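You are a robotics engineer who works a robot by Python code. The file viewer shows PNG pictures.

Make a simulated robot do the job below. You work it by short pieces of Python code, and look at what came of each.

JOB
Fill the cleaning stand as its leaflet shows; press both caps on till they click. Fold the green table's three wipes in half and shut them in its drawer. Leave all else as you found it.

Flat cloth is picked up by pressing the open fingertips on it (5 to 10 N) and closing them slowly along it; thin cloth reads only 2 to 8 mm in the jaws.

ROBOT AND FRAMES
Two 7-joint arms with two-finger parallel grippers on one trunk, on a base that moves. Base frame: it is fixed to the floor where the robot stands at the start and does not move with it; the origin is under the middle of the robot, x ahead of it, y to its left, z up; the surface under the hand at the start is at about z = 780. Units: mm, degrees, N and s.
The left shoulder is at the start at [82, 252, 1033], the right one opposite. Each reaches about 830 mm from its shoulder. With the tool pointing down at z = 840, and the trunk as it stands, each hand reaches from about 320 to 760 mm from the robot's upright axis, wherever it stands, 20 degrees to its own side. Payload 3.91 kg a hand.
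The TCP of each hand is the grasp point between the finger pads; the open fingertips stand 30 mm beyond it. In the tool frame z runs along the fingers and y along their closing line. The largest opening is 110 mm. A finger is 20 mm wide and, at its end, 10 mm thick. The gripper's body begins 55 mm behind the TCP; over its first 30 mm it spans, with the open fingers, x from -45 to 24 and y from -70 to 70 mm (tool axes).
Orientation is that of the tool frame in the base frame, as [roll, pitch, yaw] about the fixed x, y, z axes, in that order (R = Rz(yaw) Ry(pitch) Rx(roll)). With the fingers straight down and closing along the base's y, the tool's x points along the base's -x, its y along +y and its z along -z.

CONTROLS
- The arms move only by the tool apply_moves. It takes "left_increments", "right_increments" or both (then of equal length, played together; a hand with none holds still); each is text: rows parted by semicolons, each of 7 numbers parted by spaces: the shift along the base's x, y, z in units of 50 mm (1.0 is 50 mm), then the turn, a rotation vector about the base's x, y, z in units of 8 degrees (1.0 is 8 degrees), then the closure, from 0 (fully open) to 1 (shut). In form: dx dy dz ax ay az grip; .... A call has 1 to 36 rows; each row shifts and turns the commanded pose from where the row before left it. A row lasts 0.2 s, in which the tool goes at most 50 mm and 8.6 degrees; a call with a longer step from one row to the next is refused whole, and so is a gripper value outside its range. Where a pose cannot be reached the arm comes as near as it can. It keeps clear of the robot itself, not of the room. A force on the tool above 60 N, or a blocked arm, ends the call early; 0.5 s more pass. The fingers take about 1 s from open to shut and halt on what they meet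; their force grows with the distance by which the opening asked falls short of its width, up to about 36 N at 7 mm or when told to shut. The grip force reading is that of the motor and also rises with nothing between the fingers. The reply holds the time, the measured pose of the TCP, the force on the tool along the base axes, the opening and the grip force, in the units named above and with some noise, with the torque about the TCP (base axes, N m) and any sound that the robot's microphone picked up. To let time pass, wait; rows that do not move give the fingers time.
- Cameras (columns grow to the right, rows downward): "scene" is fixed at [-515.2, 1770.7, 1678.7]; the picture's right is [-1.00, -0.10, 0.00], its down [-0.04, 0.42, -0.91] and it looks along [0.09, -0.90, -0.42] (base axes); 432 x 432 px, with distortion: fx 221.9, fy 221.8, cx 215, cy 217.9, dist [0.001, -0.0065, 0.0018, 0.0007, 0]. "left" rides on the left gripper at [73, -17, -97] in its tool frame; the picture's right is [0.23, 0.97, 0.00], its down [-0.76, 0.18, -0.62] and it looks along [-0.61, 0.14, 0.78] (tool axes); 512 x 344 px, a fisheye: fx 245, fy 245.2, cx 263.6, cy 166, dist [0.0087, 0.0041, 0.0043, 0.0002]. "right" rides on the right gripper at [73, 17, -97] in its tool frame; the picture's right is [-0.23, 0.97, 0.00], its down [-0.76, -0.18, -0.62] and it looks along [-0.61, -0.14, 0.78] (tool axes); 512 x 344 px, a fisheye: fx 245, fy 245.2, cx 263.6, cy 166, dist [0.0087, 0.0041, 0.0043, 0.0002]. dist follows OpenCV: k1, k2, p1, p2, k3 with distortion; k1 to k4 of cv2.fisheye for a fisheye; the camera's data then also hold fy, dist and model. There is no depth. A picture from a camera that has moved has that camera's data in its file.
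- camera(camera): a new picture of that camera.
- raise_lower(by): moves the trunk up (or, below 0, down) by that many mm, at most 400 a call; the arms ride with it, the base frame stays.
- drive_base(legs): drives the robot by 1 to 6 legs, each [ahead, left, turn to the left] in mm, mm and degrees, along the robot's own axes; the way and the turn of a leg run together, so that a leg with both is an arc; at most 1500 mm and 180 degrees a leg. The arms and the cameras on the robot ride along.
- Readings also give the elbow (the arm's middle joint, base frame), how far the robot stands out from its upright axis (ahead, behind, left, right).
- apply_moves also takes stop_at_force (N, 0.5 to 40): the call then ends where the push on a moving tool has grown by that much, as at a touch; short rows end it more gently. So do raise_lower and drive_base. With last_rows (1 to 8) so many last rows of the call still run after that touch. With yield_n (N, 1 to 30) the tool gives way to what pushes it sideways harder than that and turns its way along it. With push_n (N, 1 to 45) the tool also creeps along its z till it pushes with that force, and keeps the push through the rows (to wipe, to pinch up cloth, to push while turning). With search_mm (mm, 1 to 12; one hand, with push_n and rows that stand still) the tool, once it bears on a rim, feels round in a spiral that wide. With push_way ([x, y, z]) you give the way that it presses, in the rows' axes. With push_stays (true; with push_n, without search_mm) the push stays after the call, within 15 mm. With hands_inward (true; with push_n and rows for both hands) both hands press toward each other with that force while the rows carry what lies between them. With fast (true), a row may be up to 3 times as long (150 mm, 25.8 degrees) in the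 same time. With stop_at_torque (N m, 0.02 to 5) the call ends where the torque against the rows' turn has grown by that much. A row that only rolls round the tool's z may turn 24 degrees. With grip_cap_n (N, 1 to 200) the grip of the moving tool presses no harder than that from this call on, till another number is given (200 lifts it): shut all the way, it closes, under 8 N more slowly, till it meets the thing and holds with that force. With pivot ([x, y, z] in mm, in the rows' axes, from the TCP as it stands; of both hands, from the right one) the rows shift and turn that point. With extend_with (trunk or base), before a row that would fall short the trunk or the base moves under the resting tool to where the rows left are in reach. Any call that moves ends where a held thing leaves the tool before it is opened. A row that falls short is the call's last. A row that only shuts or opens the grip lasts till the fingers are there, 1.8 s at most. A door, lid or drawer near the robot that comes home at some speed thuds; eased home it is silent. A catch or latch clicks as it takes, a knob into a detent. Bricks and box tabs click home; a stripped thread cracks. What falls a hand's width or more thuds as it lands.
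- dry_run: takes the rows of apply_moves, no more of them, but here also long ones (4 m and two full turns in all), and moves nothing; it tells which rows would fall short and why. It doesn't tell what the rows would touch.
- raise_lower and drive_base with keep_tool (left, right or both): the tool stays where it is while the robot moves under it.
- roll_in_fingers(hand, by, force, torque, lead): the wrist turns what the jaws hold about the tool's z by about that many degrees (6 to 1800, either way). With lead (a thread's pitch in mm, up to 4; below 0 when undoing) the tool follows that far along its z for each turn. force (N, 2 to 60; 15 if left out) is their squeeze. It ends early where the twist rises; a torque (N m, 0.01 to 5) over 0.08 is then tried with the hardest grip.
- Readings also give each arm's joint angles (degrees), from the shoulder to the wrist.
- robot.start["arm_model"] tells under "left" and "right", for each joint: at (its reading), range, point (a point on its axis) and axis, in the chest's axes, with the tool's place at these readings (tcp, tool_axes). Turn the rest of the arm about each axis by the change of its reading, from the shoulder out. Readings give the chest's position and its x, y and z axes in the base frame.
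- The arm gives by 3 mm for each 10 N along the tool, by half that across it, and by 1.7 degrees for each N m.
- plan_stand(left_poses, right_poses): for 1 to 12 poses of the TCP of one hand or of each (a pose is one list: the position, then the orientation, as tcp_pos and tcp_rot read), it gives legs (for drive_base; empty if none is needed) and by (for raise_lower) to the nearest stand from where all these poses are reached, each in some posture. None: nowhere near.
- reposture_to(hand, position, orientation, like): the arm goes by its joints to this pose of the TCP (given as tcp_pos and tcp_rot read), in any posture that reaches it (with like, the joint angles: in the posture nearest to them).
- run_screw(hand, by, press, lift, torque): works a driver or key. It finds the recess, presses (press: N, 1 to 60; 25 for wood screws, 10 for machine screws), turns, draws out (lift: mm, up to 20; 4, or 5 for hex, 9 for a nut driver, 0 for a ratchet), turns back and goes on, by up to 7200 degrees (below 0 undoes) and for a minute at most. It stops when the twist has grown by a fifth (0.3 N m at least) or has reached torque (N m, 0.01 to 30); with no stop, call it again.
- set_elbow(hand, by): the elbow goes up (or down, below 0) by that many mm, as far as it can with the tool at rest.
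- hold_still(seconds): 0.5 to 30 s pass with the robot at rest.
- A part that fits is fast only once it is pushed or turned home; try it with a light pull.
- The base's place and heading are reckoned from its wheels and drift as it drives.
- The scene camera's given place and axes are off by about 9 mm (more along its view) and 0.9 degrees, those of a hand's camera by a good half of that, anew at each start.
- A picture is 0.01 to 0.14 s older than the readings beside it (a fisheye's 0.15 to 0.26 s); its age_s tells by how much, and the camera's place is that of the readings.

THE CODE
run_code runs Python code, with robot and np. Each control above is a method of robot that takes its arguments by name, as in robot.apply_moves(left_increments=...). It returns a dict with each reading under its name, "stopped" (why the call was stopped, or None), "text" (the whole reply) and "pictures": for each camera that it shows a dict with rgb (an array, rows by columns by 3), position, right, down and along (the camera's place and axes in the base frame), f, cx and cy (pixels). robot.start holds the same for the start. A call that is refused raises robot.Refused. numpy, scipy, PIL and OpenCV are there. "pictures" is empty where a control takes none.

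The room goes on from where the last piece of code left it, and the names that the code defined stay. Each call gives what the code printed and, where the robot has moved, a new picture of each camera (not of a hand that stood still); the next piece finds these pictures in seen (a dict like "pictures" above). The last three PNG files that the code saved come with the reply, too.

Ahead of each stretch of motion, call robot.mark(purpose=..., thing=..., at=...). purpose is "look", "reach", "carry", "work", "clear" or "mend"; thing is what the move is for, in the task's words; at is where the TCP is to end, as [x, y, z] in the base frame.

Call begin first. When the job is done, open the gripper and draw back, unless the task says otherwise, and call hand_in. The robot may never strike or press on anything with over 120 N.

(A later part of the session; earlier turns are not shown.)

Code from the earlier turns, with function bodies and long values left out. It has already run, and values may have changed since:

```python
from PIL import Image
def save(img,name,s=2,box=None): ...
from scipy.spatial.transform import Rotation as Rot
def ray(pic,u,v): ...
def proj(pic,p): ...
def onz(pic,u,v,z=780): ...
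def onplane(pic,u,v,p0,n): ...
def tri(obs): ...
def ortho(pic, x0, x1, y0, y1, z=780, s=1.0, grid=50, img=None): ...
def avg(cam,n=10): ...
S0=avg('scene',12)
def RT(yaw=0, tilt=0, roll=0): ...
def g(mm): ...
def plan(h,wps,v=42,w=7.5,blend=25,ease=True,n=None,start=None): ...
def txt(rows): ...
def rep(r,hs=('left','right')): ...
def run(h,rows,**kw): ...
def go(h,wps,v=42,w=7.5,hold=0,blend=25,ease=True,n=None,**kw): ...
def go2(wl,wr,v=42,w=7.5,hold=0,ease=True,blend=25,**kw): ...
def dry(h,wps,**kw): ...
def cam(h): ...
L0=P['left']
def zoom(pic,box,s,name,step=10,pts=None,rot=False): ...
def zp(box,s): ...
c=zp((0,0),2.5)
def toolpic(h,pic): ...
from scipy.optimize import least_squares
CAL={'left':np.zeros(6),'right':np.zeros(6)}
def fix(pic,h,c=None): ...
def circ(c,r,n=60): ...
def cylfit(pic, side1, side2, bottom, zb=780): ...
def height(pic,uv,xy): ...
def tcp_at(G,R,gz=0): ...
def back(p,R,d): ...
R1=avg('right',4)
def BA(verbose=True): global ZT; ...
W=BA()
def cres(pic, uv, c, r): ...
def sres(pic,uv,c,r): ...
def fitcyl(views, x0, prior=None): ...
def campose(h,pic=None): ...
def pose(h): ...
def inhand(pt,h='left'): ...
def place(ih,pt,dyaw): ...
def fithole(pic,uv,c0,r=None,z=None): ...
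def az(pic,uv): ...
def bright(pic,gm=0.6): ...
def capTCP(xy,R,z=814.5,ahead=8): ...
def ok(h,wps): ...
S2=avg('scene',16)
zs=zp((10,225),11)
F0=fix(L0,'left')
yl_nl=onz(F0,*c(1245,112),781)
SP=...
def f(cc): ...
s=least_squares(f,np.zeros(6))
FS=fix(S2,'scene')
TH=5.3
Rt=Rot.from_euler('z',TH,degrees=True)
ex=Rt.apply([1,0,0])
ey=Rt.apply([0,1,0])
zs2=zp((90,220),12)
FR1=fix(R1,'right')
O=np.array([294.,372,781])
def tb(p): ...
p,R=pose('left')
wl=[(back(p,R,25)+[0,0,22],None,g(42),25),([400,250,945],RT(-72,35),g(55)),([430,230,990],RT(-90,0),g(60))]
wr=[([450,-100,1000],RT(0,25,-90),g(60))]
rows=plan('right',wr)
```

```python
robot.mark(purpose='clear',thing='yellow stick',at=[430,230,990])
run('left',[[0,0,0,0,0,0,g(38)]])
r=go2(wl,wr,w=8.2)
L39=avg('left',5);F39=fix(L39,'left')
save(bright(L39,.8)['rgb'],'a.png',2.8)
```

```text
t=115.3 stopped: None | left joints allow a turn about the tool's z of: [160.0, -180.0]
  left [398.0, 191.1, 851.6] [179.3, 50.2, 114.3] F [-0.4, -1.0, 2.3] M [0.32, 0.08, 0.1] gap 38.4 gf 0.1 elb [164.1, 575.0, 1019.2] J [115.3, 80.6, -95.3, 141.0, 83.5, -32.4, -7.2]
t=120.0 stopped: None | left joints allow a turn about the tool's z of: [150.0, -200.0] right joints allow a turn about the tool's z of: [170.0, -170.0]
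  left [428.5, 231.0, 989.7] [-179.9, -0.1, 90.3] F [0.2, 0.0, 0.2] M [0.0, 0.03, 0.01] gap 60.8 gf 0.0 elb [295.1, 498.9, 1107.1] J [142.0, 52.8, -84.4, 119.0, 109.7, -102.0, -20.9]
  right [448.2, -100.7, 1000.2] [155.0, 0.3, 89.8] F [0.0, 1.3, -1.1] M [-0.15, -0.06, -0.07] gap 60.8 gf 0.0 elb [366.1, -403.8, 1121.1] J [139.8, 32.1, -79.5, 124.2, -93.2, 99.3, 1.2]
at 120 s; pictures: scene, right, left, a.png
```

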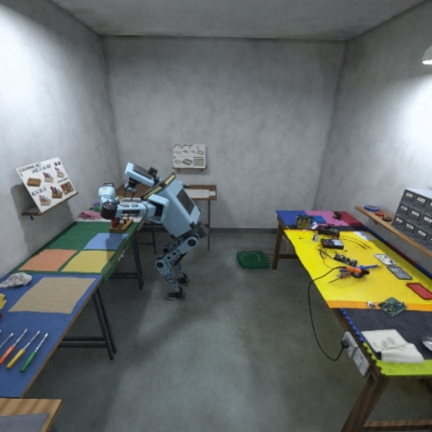

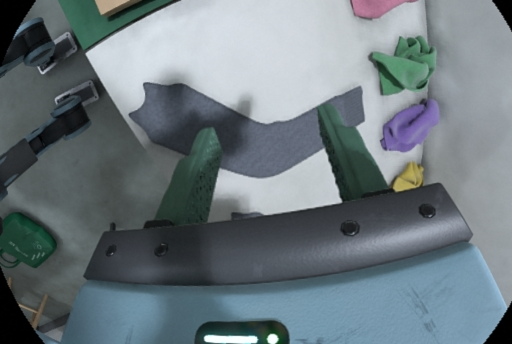

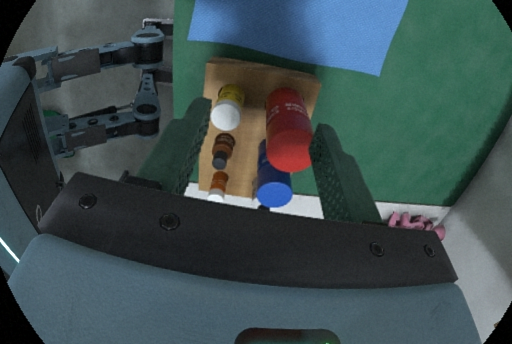

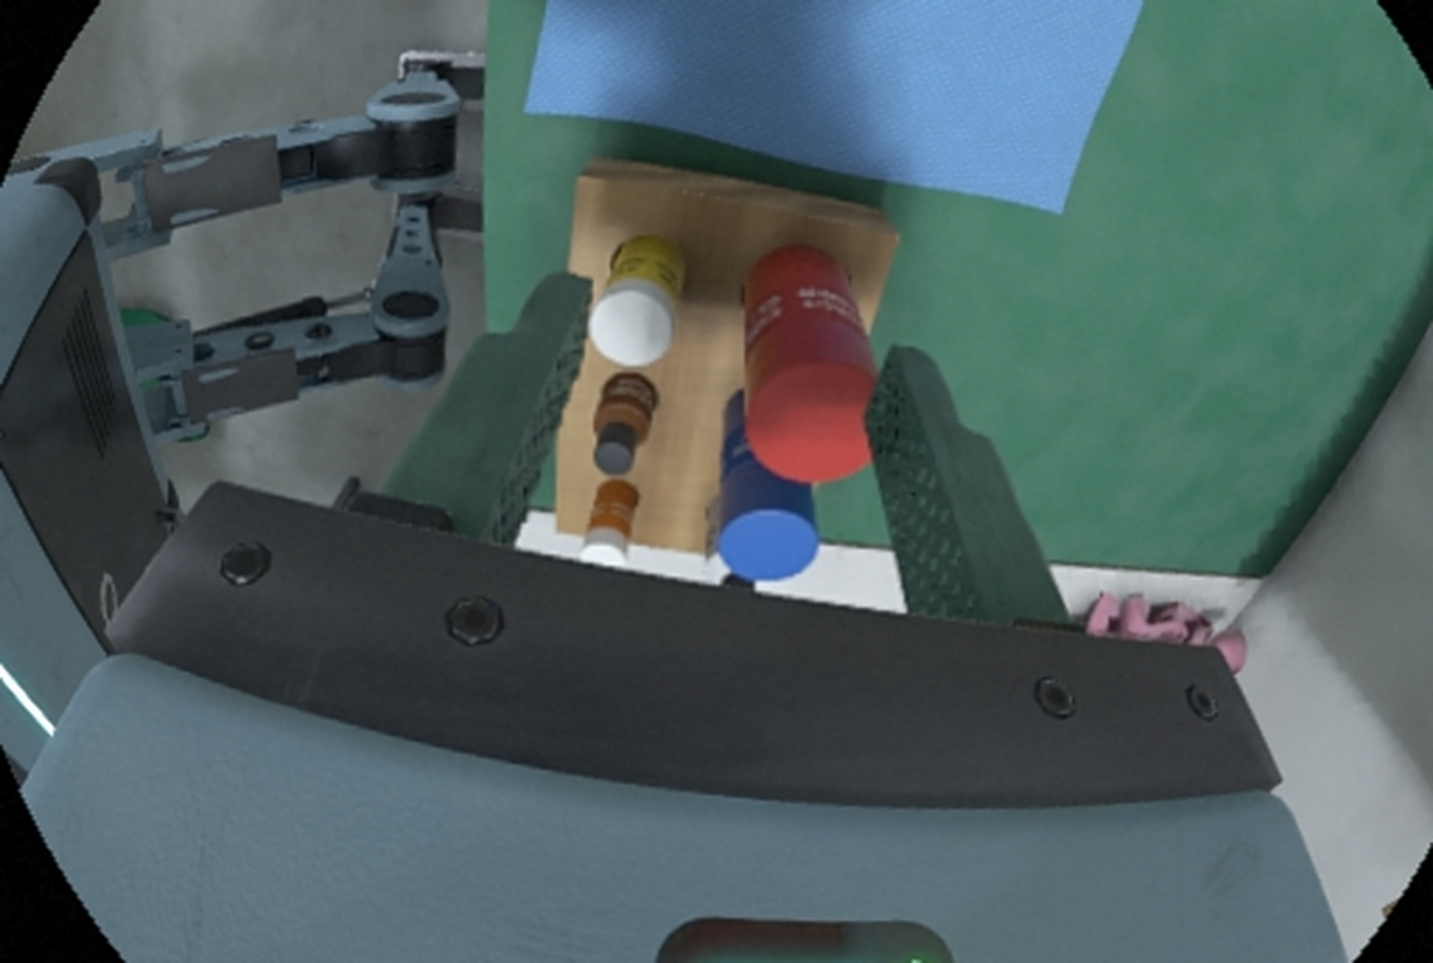

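```python
robot.mark(purpose='reach',thing="green table's drawer",at=[290,430,720])
r=rep(robot.drive_base(legs=[[-218,326,5.1]]))
print(r['robot x, y, heading'],r['chest position'])
L40=avg('left',5);F40=fix(L40,'left');R12=avg('right',5);FR12=fix(R12,'right')
zoom(bright(F40,.7),(180,0,512,240),4.4,'a.png',step=20)
zoom(bright(FR12,.7),(180,0,512,240),4.4,'b.png',step=20)
```

```text
t=123.5 stopped: None | 
  left [169.9, 589.6, 989.5] [-179.9, -0.1, 95.4] F [-0.2, 0.0, 0.4] M [0.01, -0.03, 0.01] gap 60.8 gf 0.2 elb [12.0, 845.0, 1106.1] J [142.0, 52.8, -84.3, 119.0, 109.7, -102.0, -20.9]
  right [219.0, 260.9, 1000.3] [155.0, 0.3, 95.0] F [-0.5, 1.2, -0.8] M [-0.14, -0.1, -0.07] gap 60.8 gf 0.1 elb [164.0, -48.0, 1120.1] J [139.7, 32.1, -79.4, 124.3, -93.2, 99.4, 1.2]
[-237.4, 325.3, 4.9] [-171.7, 327.1, 1045.0]
at 124 s; pictures: scene, right, left, a.png, b.png
```

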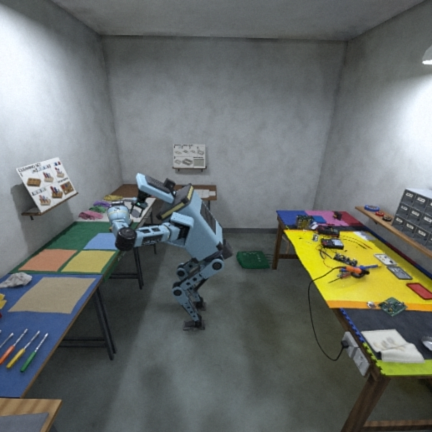

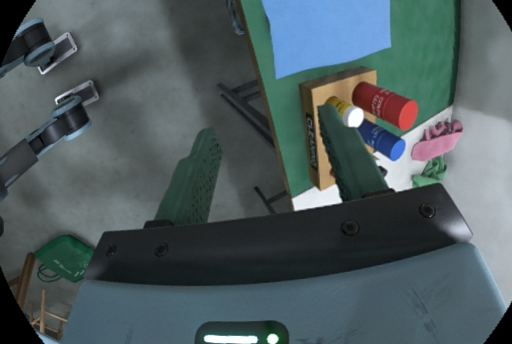

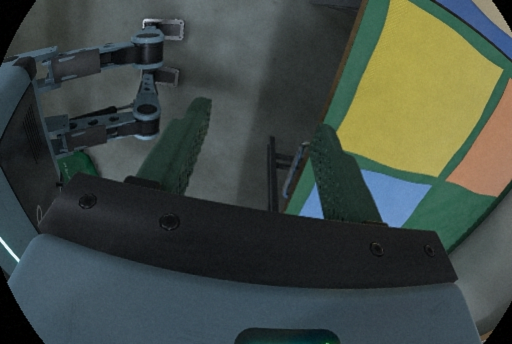

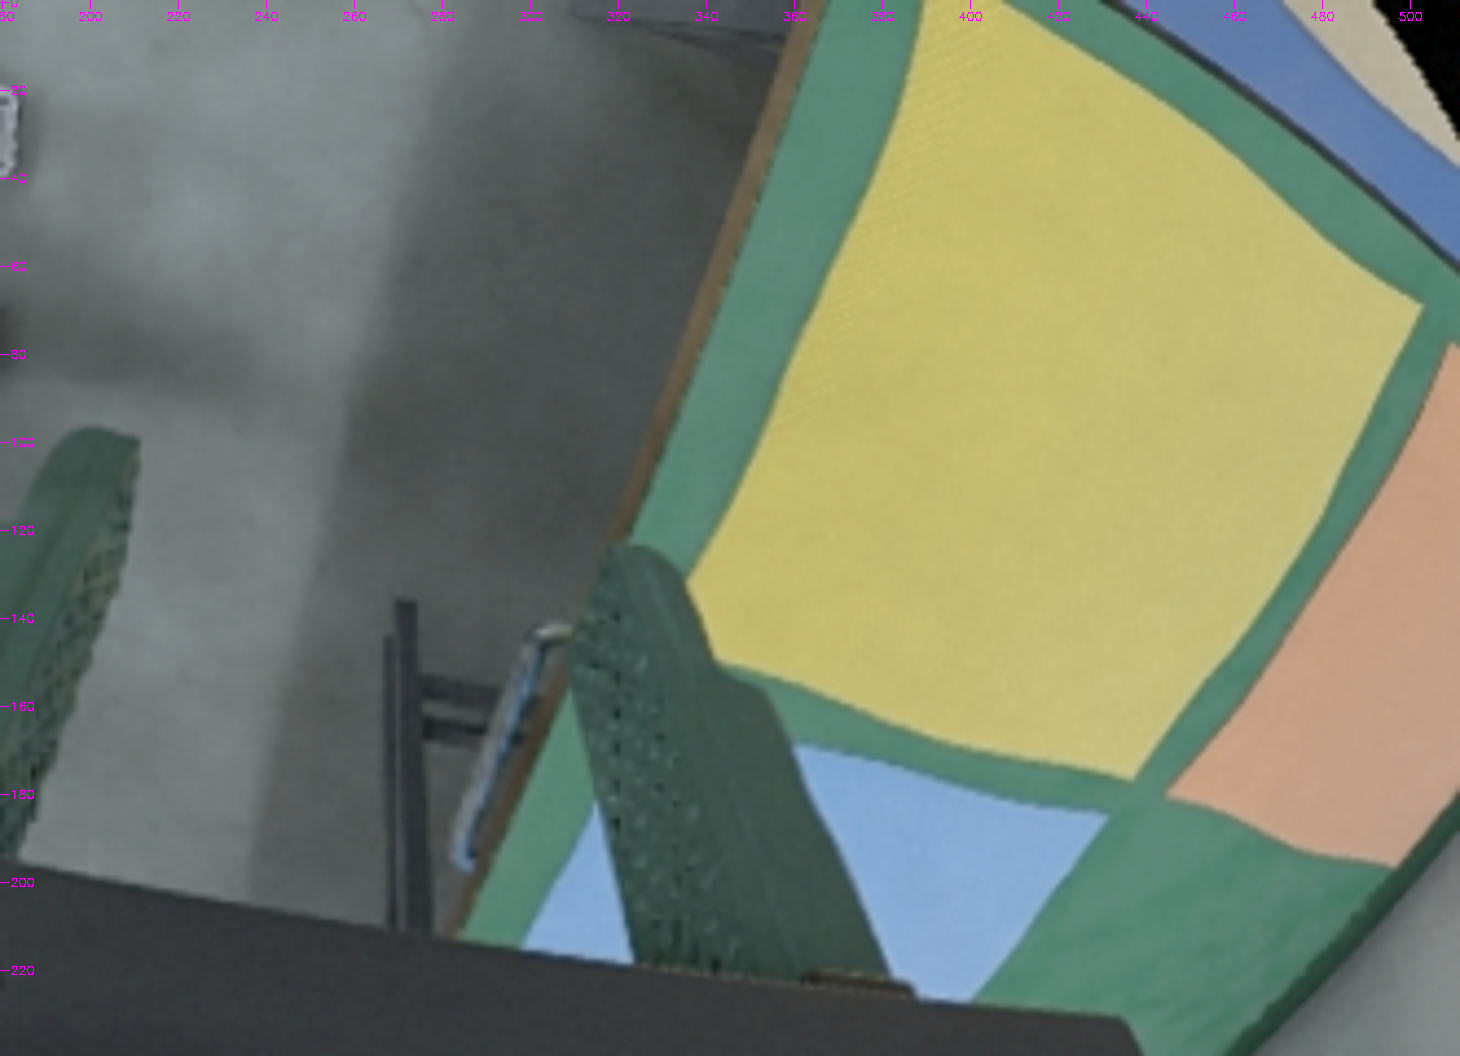

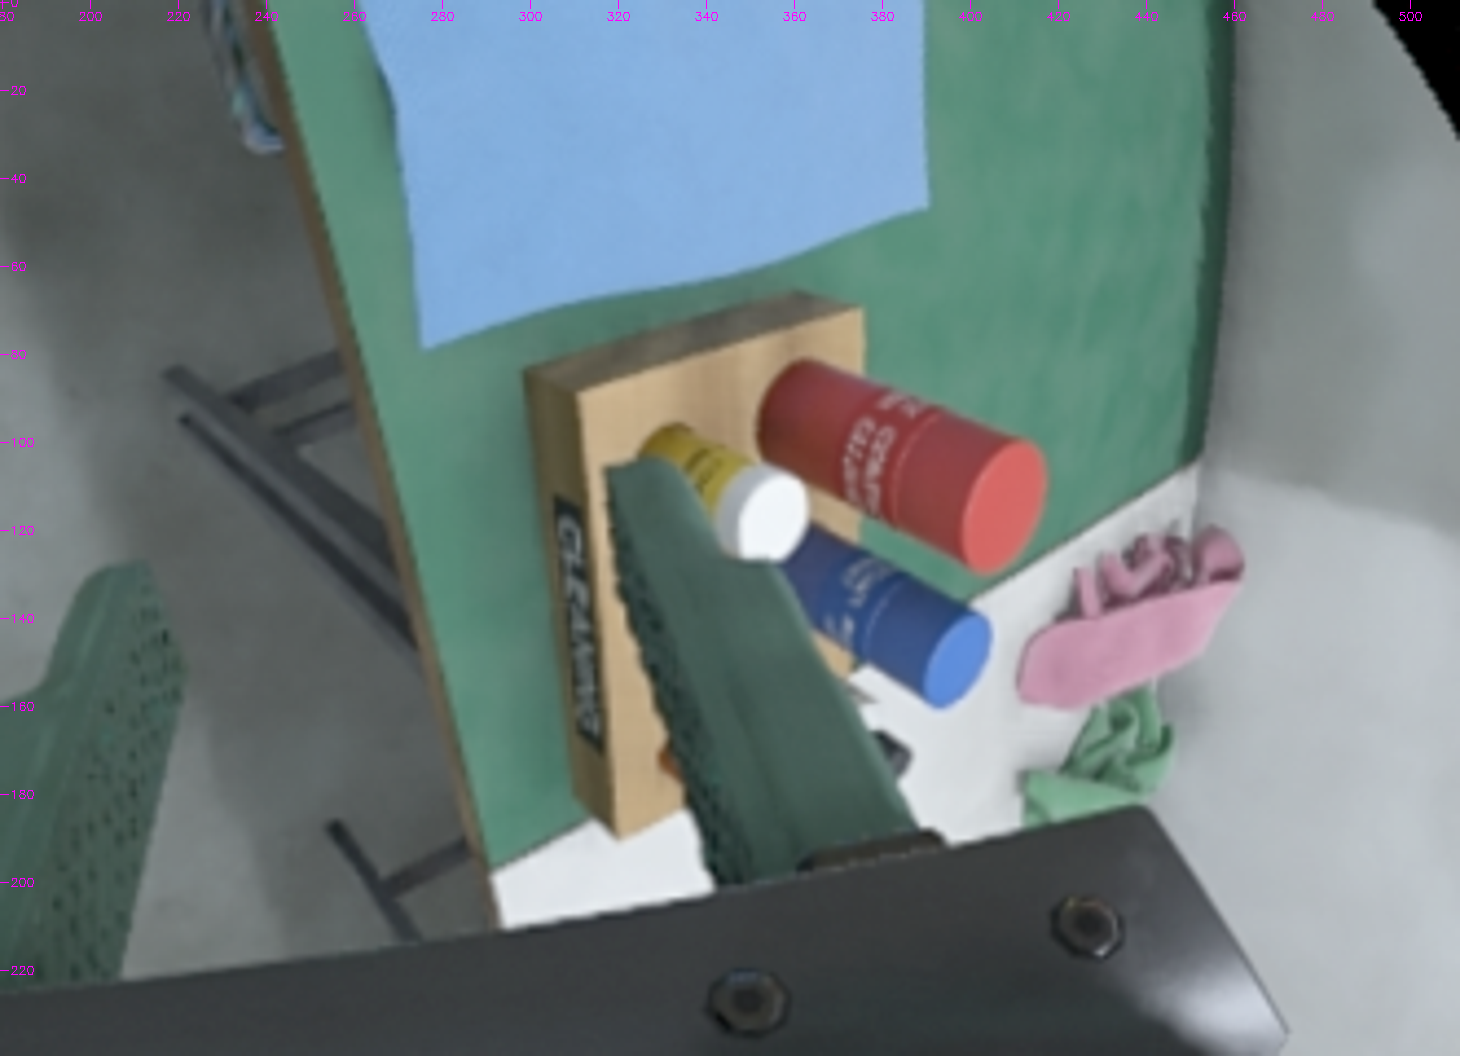

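```python
zq=zp((180,0),4.4)
h1,e=tri([(F40,*zq(461,860)),(FR12,*zq(252,143))]);print('handle right end',h1,e,tb(h1).round())
print('left end',tb(onz(F40,*zq(540,632),h1[2])).round())
for nm,pt in dict(yelFR=(1134,781),yelFL=(1424,305),orNR=(1163,794),blFL=(1111,815),orFR=(1397,867),edge1=(826,5),edge2=(635,535),edge3=(462,935)).items():
    q=onz(F40,*zq(*pt),781);print(nm,q.round(1),tb(q).round(1))
for nm,pt in dict(blNR=(421,352),blFR=(930,208),edge1=(270,5),edge2=(490,868)).items():
    q=onz(FR12,*zq(*pt),783.5);print(nm,q.round(1),tb(q).round(1))
print('thick',tb(onplane(F40,*zq(612,535),onz(F40,*zq(635,535),781),ex)))
print('robot',tb([-237.4,325.3,0]))
zoom(bright(F40,.6),(270,125,330,215),11,'a.png')
```

```text
handle right end [315.7 300.8 697.1] [2.6 2.6] [ 15. -73. -84.]
left end [ 12.  67. -84.]
yelFR [560.7 512.4 781. ] [278.5 115.2   0. ]
yelFL [539.7 754.4 781. ] [279.9 358.1   0. ]
orNR [585.7 512.1 781. ] [303.4 112.5   0. ]
blFL [564.1 491.9 781. ] [280.   94.5   0. ]
orFR [846.3 531.  781. ] [564.6 107.3   0. ]
edge1 [262.3 705.7 781. ] [ -0.8 335.2   0. ]
edge2 [281.2 531.4 781. ] [  2.  159.9   0. ]
edge3 [299.8 334.5 781. ] [  2.3 -37.9   0. ]
blNR [328.8 229.7 783.5] [  21.5 -144.9    2.5]
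blFR [583.2 246.5 783.5] [ 276.4 -151.6    2.5]
edge1 [298.4 347.4 783.5] [  2.1 -24.9   2.5]
edge2 [330.9  -3.2 783.5] [   2.1 -377.     2.5]
thick [  1.97601303 148.80987813 -20.05454442]
robot [-533.44181105    2.58538676 -781.        ]
at 124 s; pictures: a.png
```

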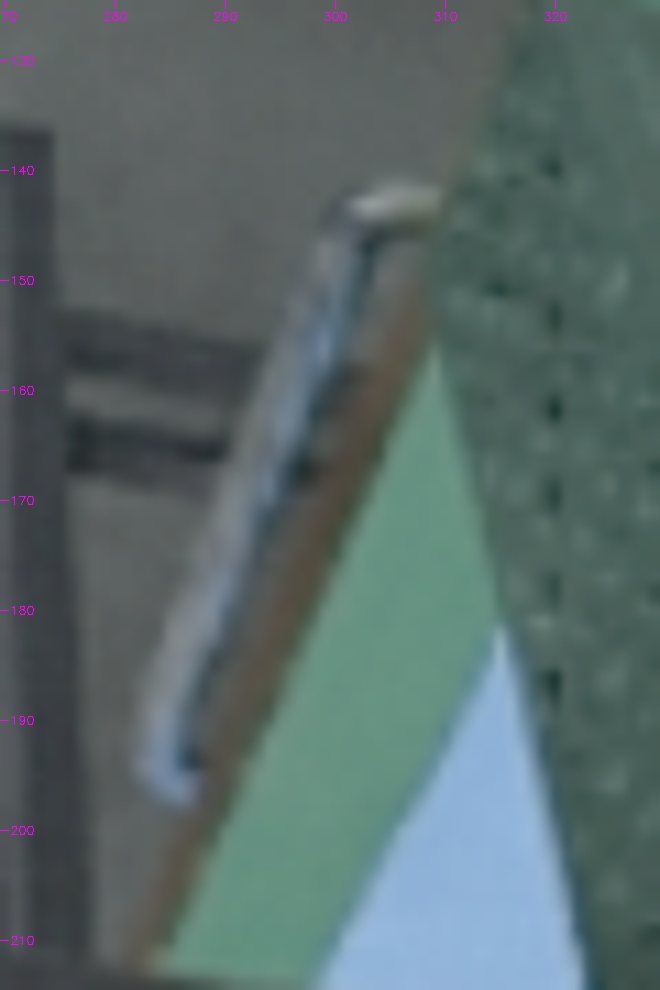

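```python
def TW(x,y,z): return O+Rt.apply([x,y,z])   # table frame -> base frame
def HR(t,yaw=0): return RT(TH+yaw,t,-90)
H0=np.array([13,-10,-84.])
def hp(d,t,gz=14,yaw=0): return (tcp_at(TW(H0[0]-d,H0[1],H0[2]),HR(t,yaw),gz),HR(t,yaw))
pre=(back(hp(0,65)[0],HR(65),70),HR(65))
for name,seq in dict(const65=[hp(0,65),hp(300,65)],const55=[hp(0,55),hp(300,55)],piv=[hp(0,65),hp(60,62),hp(300,25)],piv40=[hp(0,62),hp(60,60),hp(300,40)],side=[hp(0,90,14,35),hp(300,90,14,35)]).items():
    rows=plan('right',[(TW(-100,-60,100),HR(45))]+[pre]+seq,v=48,w=8.4,blend=0,ease=False)
    print(name,len(rows),robot.dry_run(right_increments=txt(rows))['text'][:400])
```

```text
const65 14 right hand would fall short: row 12, 13, 14 (row 12: the arm would meet the robot's body; short by 31.0 mm and 0.0 degrees; no clear posture reaches the last pose from here; it does with the base -100.0 mm ahead and 0.0 to the left; with extend_with the robot looks for a place from which the rows are in reach)
const55 14 right hand would fall short: row 13, 14 (row 13: the arm would meet the robot's body; short by 26.0 mm and 0.0 degrees; no clear posture reaches the last pose from here; it does with the base -71.0 mm ahead and 71.0 to the left; it does with the tool turned by [-3.0, 30.0, 0.0] degrees about the base axes; with extend_with the robot looks for a place from which the rows are in reach)
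piv 14 every row is in reach
piv40 14 right hand would fall short: row 14 (row 14: the arm would meet the robot's body; short by 7.0 mm and 1.0 degrees; the last pose is in reach with the trunk moved by 50.0 mm; with extend_with the robot looks for a place from which the rows are in reach)
side 18 right hand would fall short: row 8, 9, 10, 11, 12, 15, 16, 17, 18 (row 8: joint 3, 5 at its end (1 is at the shoulder); short by 9.0 mm and 5.0 degrees; another posture of the arm reaches the last pose; with extend_with the robot looks for a place from which the rows are in reach)
at 124 s; pictures: scene
```

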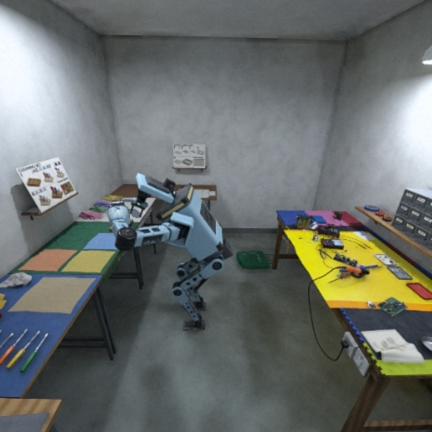

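```python
robot.mark(purpose='reach',thing='drawer handle',at=list(hp(0,65)[0].round()))
r=go('right',[(TW(-85,-40,70),HR(52),g(50)),(pre[0],pre[1],g(44),32)],hold=1)
R13=avg('right',6);FR13=fix(R13,'right')
bar=[TW(13,y,-84) for y in range(-70,71,10)]
zoom(bright(FR13,.55),(100,0,440,230),4.2,'a.png',step=20,pts=bar)
L41=avg('left',5);F41=fix(L41,'left')
zoom(bright(F41,.55),(180,100,350,230),7,'b.png',pts=bar)
```

```text
t=125.9 stopped: None | right joints allow a turn about the tool's z of: [120.0, -40.0]
  right [231.5, 355.4, 733.0] [115.3, 0.1, 95.3] F [-1.0, 2.2, -1.6] M [-0.1, -0.26, -0.28] gap 44.8 gf 0.0 elb [193.8, 138.2, 1006.1] J [122.4, -1.4, -132.0, 115.5, -161.5, 99.4, 47.8]
at 126 s; pictures: scene, right, a.png, b.png
```

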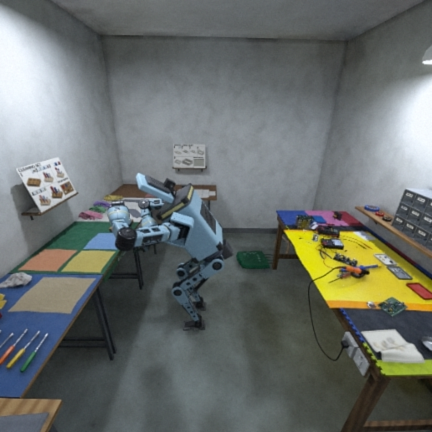

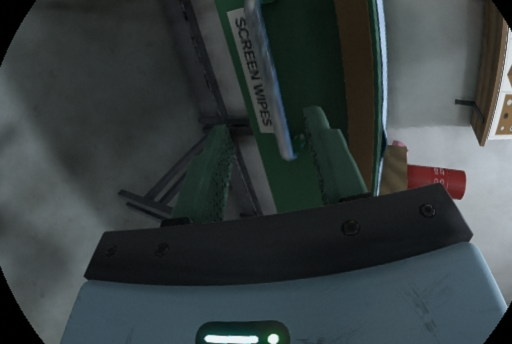

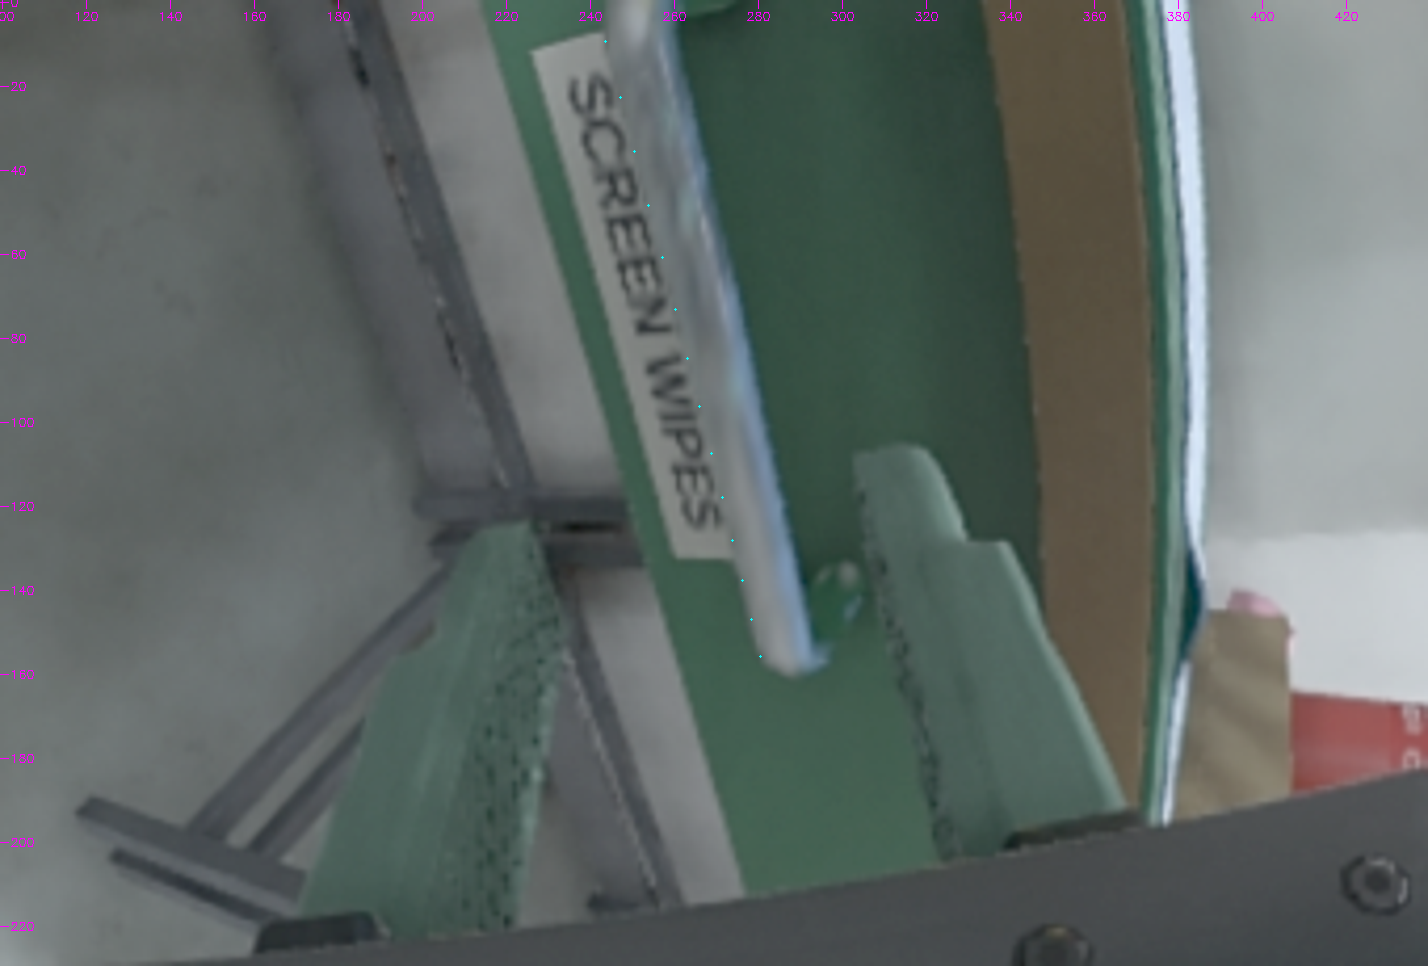

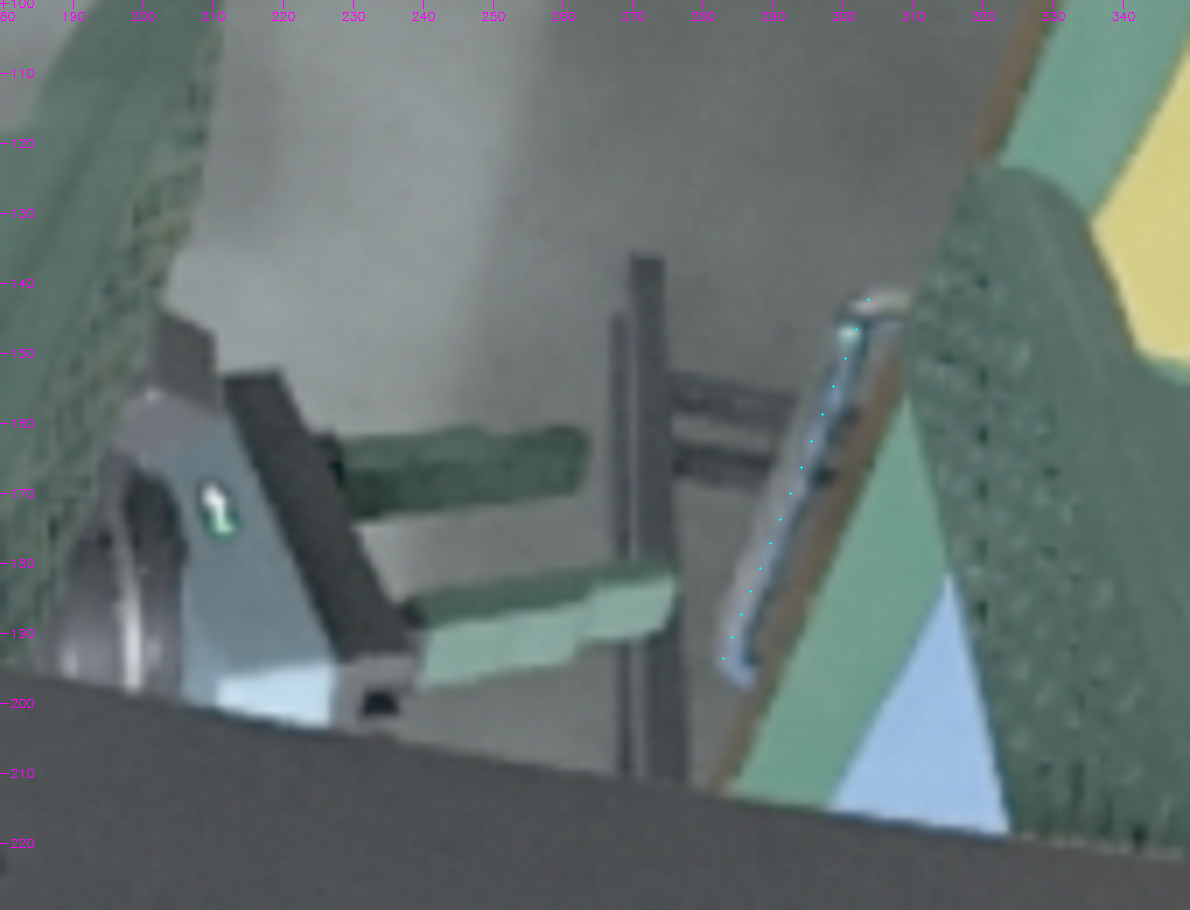

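```python
zb=zp((100,0),4.2)
def fitbar(views):
    def f(x):
        o=[]
        for pic,pts in views:
            for uv in pts:
                dd=ray(pic,*uv); n=np.cross(dd,ey); n/=np.linalg.norm(n); o.append((TW(x[0],0,x[1])-pic['position'])@n)
        return o
    s=least_squares(f,[13,-84]); print(s.x.round(1),np.round(s.fun,1)); return s.x
x=fitbar([(FR13,[zb(640,40),zb(706,300),zb(779,630)]),(FR12,[zq(227,20),zq(245,115)])])
print('bar width',np.degrees(np.arccos(ray(FR13,*zb(672,300))@ray(FR13,*zb(738,285)))),np.linalg.norm(TW(x[0],-5,x[1])-FR13['position']))
foot=ray(FR13,*zb(840,590)); 
print('post foot',tb(onplane(FR13,*zb(840,590),TW(0,-70,0),ey)).round(1),tb(onz(FR13,*zb(840,590),781+x[1])).round(1),'bar end',tb(onplane(FR13,*zb(788,655),TW(x[0],0,0),ex)).round(1))
for xf in (45,50,55): print(xf,'front bottom',tb(onplane(FR13,*zb(620,460),TW(xf,0,0),ex)).round(1))
print('table edge',tb(onplane(FR13,*zb(1030,400),TW(2,0,0),ex)).round(1),tb(onplane(FR13,*zb(1150,400),TW(2,0,0),ex)).round(1))
H0=np.array([x[0],-10,x[1]])
rows=plan('right',[hp(0,65),hp(60,62),hp(300,25)],v=30,blend=0,ease=False);print(robot.dry_run(right_increments=txt(rows))['text'])
```

```text
[ 12.4 -77.3] [-0.1 -0.2  0.3 -1.6  1.6]
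bar width 3.6715135312068545 191.70278302836272
post foot [ 39.8 -70.  -74.4] [ 46.5 -74.8 -77.3] bar end [ 12.4 -68.4 -76.8]
45 front bottom [  45.   -38.6 -128.2]
50 front bottom [  50.   -41.2 -131.8]
55 front bottom [  55.   -43.9 -135.4]
table edge [  2.   -3.6 -19.7] [ 2.  -2.8 -0.9]
every row is in reach
at 126 s; pictures: scene
```

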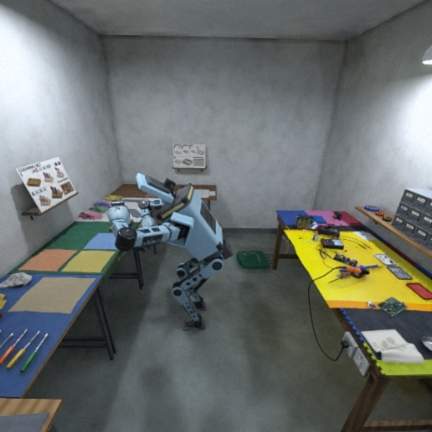

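```python
T,R=hp(0,65,12)
rows=plan('right',[(T,R,g(32))],v=25)+[[0,0,0,0,0,0,g(32)],[0,0,0,0,0,0,1]]
r=run('right',rows,grip_cap_n=200)
assert 8<r['right_finger_gap']<15
robot.mark(purpose='work',thing='drawer',at=list(hp(290,27,12)[0].round()))
r=go('right',[(*hp(40,65,12),1)],v=6,ease=False,stop_at_force=35)
```

```text
t=127.8 stopped: None | right joints allow a turn about the tool's z of: [120.0, -230.0]
  right [295.5, 360.0, 708.5] [115.4, 0.1, 95.2] F [-2.6, 2.3, -2.0] M [-0.12, -0.26, -0.24] gap 11.6 gf 35.3 elb [195.0, 127.9, 998.0] J [121.3, 0.2, -133.5, 103.5, -163.8, 87.3, 44.8]
t=129.8 stopped: None | right joints allow a turn about the tool's z of: [120.0, -50.0]
  right [257.9, 356.4, 708.5] [115.1, 0.1, 95.2] F [1.9, 1.4, -4.8] M [-0.23, -0.14, 0.05] gap 11.6 gf 35.7 elb [194.0, 136.0, 994.0] J [120.7, -1.3, -134.1, 109.2, -163.6, 94.2, 47.6]
at 130 s; pictures: scene, right
```

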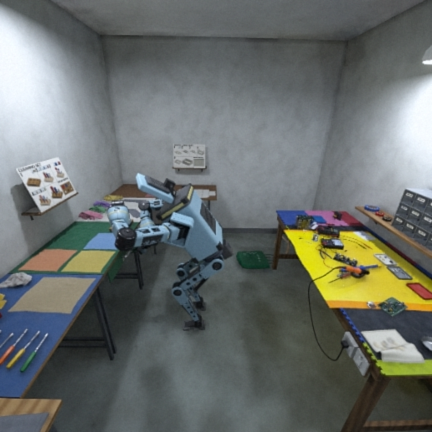

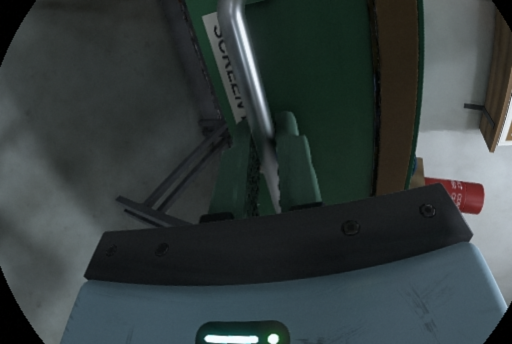

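```python
r=go('right',[(*hp(200,42,12),1)],v=18,grip_cap_n=22)
L42=avg('left',4);F42=fix(L42,'left')
zoom(bright(F42,.6),(100,0,400,230),4.5,'a.png',step=20)
```

```text
t=132.3 stopped: None | right joints allow a turn about the tool's z of: [140.0, -40.0]
  right [98.0, 342.1, 714.3] [138.3, 0.7, 94.9] F [2.8, 1.5, -23.8] M [-0.52, -0.06, 0.08] gap 12.0 gf 22.1 elb [187.9, 154.9, 984.0] J [118.2, -4.0, -125.0, 129.6, -143.0, 102.1, 53.1]
at 132 s; pictures: scene, right, a.png
```

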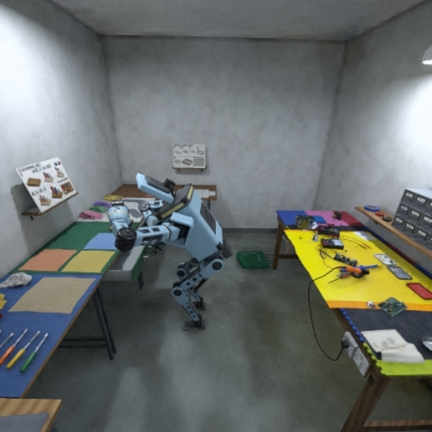

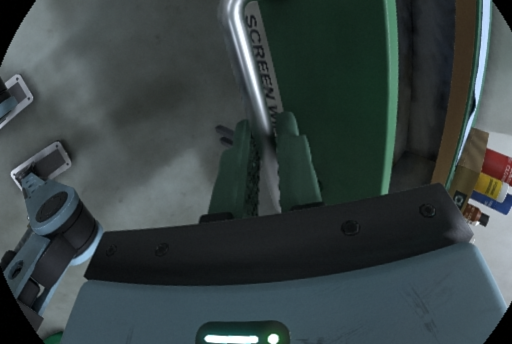

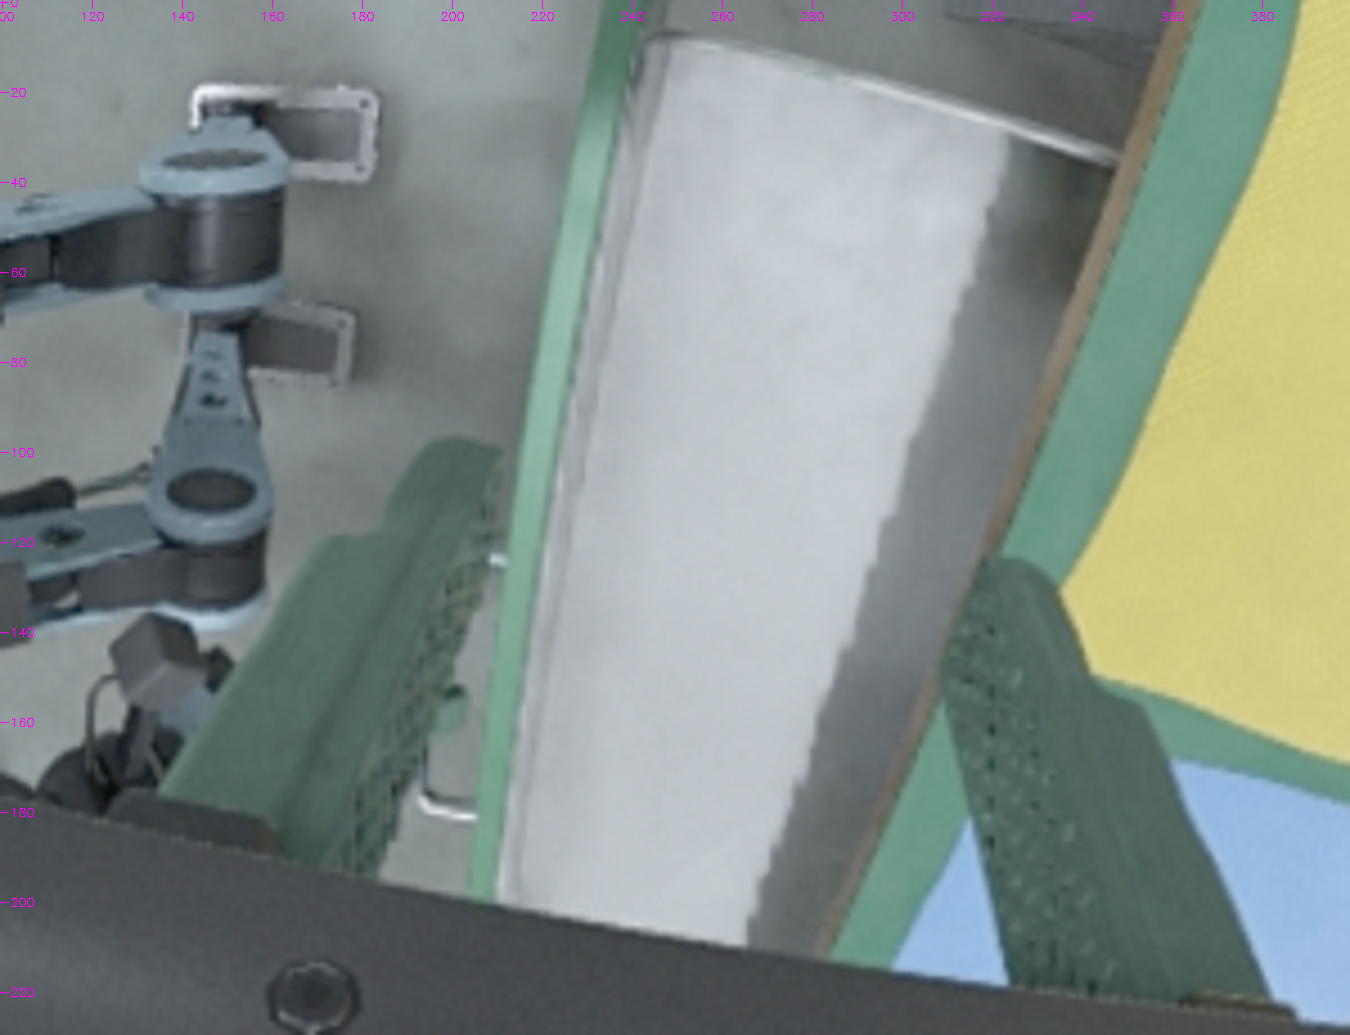

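```python
p,R=pose('right')
T,R2=hp(295,29,12)
print(p,T)
rows=[[*(-4*ex/50)[:2],-4.5/50,0,0,0,1]]
r=run('right',rows+[[0,0,0,0,0,0,1]])
p,R=pose('right')
T[2]=p[2]+12*(np.cos(np.radians(29))-np.cos(np.radians(42)))-1.5
r=go('right',[(T,R2,1)],v=6,ease=False,stop_at_force=18)
print(tb(pose('right')[0]))
```

```text
[ 98.20232019 343.60267098 713.54418969] [  7.69818027 335.39764662 714.1845542 ]
t=133.0 stopped: None | right joints allow a turn about the tool's z of: [140.0, -40.0]
  right [94.0, 341.8, 714.4] [137.9, 0.6, 94.9] F [3.4, -1.3, -12.5] M [-0.52, -0.1, 0.16] gap 12.0 gf 21.8 elb [187.0, 157.0, 981.0] J [117.8, -4.5, -125.2, 129.9, -143.3, 103.0, 53.8]
t=136.9 stopped: None | right joints allow a turn about the tool's z of: [120.0, -30.0]
  right [7.5, 333.9, 717.1] [150.5, 0.3, 95.2] F [2.6, -3.1, -6.0] M [-0.56, -0.27, 0.17] gap 12.0 gf 22.2 elb [176.0, 184.1, 962.1] J [114.0, -9.0, -121.2, 136.4, -132.6, 103.8, 61.0]
[-288.5213343   -10.19110445  -64.63544394]
at 137 s; pictures: scene, right
```

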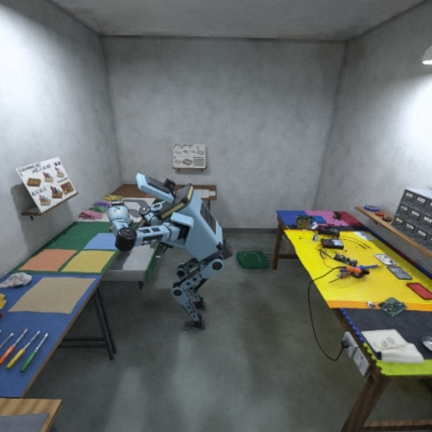

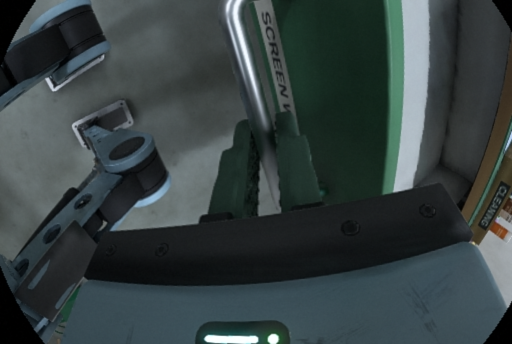

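```python
L43=avg('left',5);F43=fix(L43,'left')
zoom(bright(F43,.7),(100,0,400,230),4.5,'a.png',step=20)
RV=RT(TH,0,-90)
p,R=pose('right')
wr=[(back(p,R,28),None,g(28),20),(TW(-270,-50,70),HR(20),g(45)),(TW(-100,-115,120),HR(5),g(60)),(TW(152,-113,75),RV,g(60))]
wl=[(TW(-90,200,200),RV,g(60)),(TW(152,66,75),RV,g(60))]
n=max(len(plan('left',wl)),len(plan('right',wr)))
a_=plan('left',wl,n=n)+[[0,0,-0.9,0,0,0,g(60)]];b_=plan('right',wr,n=n)+[[0,0,-0.9,0,0,0,g(60)]]
print(n,robot.dry_run(left_increments=txt(a_),right_increments=txt(b_))['text'])
print('blue corners',[tb(onz(F39,*zp((0,0),2.8)(*q),781)).round(1) for q in [(525,112),(1062,214),(640,118),(800,163)]])
Image.fromarray(ortho(F40,230,900,200,820,z=781,s=1.5,grid=50)).save('b.png')
```

```text
16 right hand would fall short: row 2, 3, 4 (row 2: the arm would meet the robot's body; short by 22.0 mm and 0.0 degrees; another posture of the arm reaches the last pose; with extend_with the robot looks for a place from which the rows are in reach)
blue corners [array([  24.9, -140.9,    0. ]), array([ 278.6, -146.9,    0. ]), array([  76.7, -139.9,    0. ]), array([ 148.9, -150.7,    0. ])]
at 137 s; pictures: scene, a.png, b.png
```

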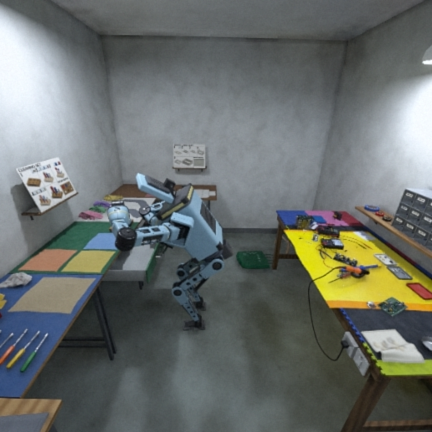

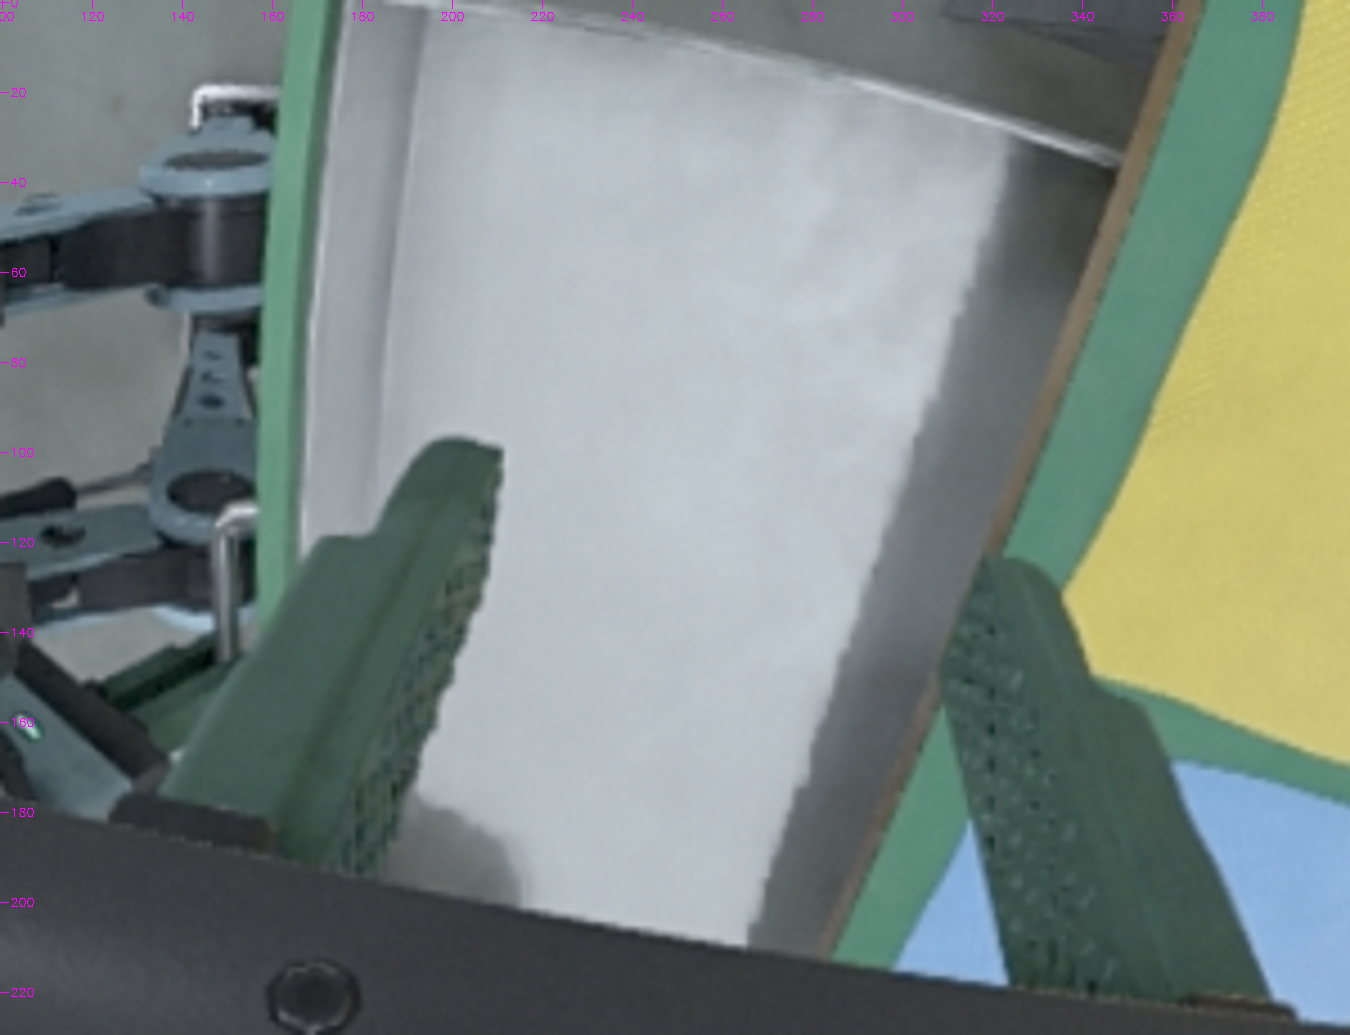

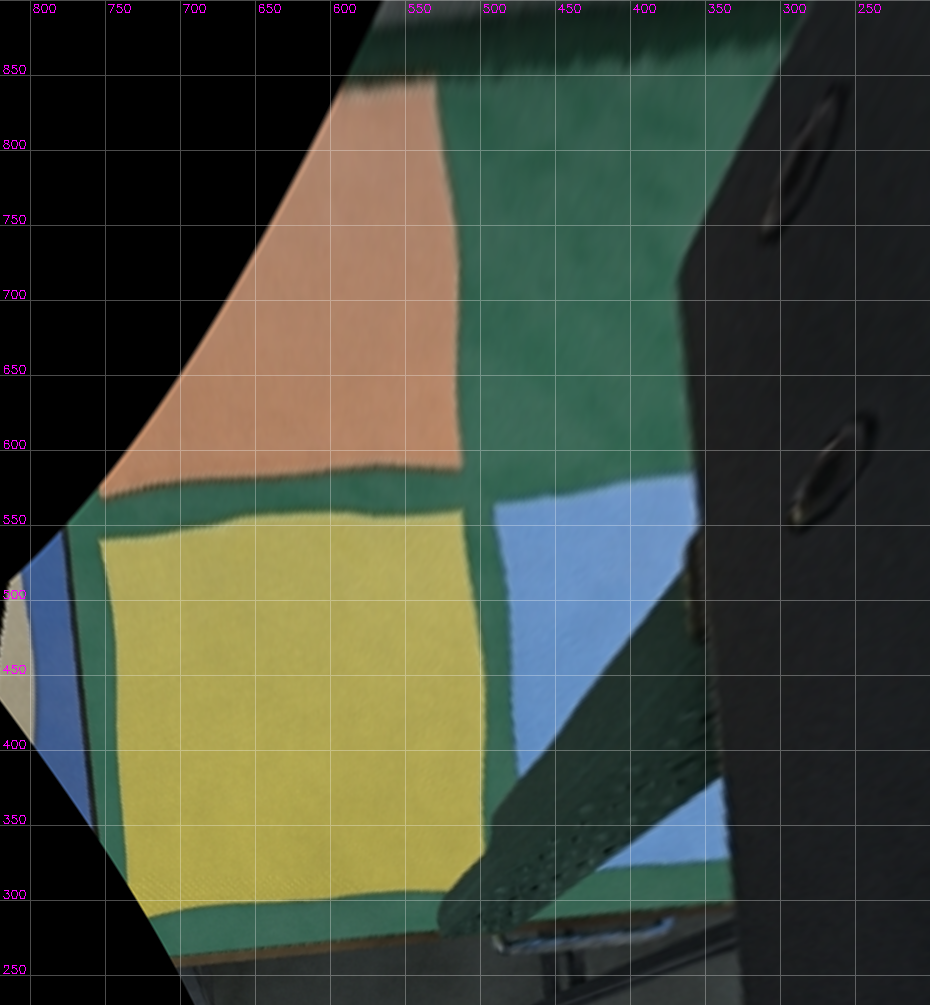

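```python
zd=zp((100,0),4.5)
for zt in (-25,): 
    print('front top outer',tb(onz(F43,*zd(262,400),781+zt)).round(),'inner',tb(onz(F43,*zd(310,400),781+zt)).round(),'wall',tb(onz(F43,*zd(1100,158),781-40)).round(),tb(onz(F43,*zd(410,5),781-40)).round())
for zf in (-100,-110,-120,-130): print(zf,tb(onz(F43,*zd(387,330),781+zf)).round(1),tb(onz(F42,*zd(608,330),781+zf)).round(1))
for t1,t2,x2 in ((20,0,-275),(15,-5,-272)):
    wr=[(back(p,R,24),HR(t1),g(28),20),(TW(x2,-25,22),HR(t2),g(36)),(TW(-150,-90,75),RV,g(60)),(TW(152,-113,75),RV,g(60))]
    n=max(len(plan('left',wl)),len(plan('right',wr)))
    a_=plan('left',wl,n=n)+[[0,0,-0.9,0,0,0,g(60)]];b_=plan('right',wr,n=n)+[[0,0,-0.9,0,0,0,g(60)]]
    print(n,robot.dry_run(left_increments=txt(a_),right_increments=txt(b_))['text'])
```

```text
front top outer [-245.  147.  -25.] inner [-228.  150.  -25.] wall [ -1. 282. -40.] [-215.  279.  -40.]
-100 [-223.3  151.4 -100. ] [-138.2  167.6 -100. ]
-110 [-225.9  147.9 -110. ] [-138.7  164.4 -110. ]
-120 [-228.5  144.3 -120. ] [-139.2  161.3 -120. ]
-130 [-231.1  140.8 -130. ] [-139.8  158.1 -130. ]
16 every row is in reach
17 every row is in reach
at 137 s; pictures: scene
```

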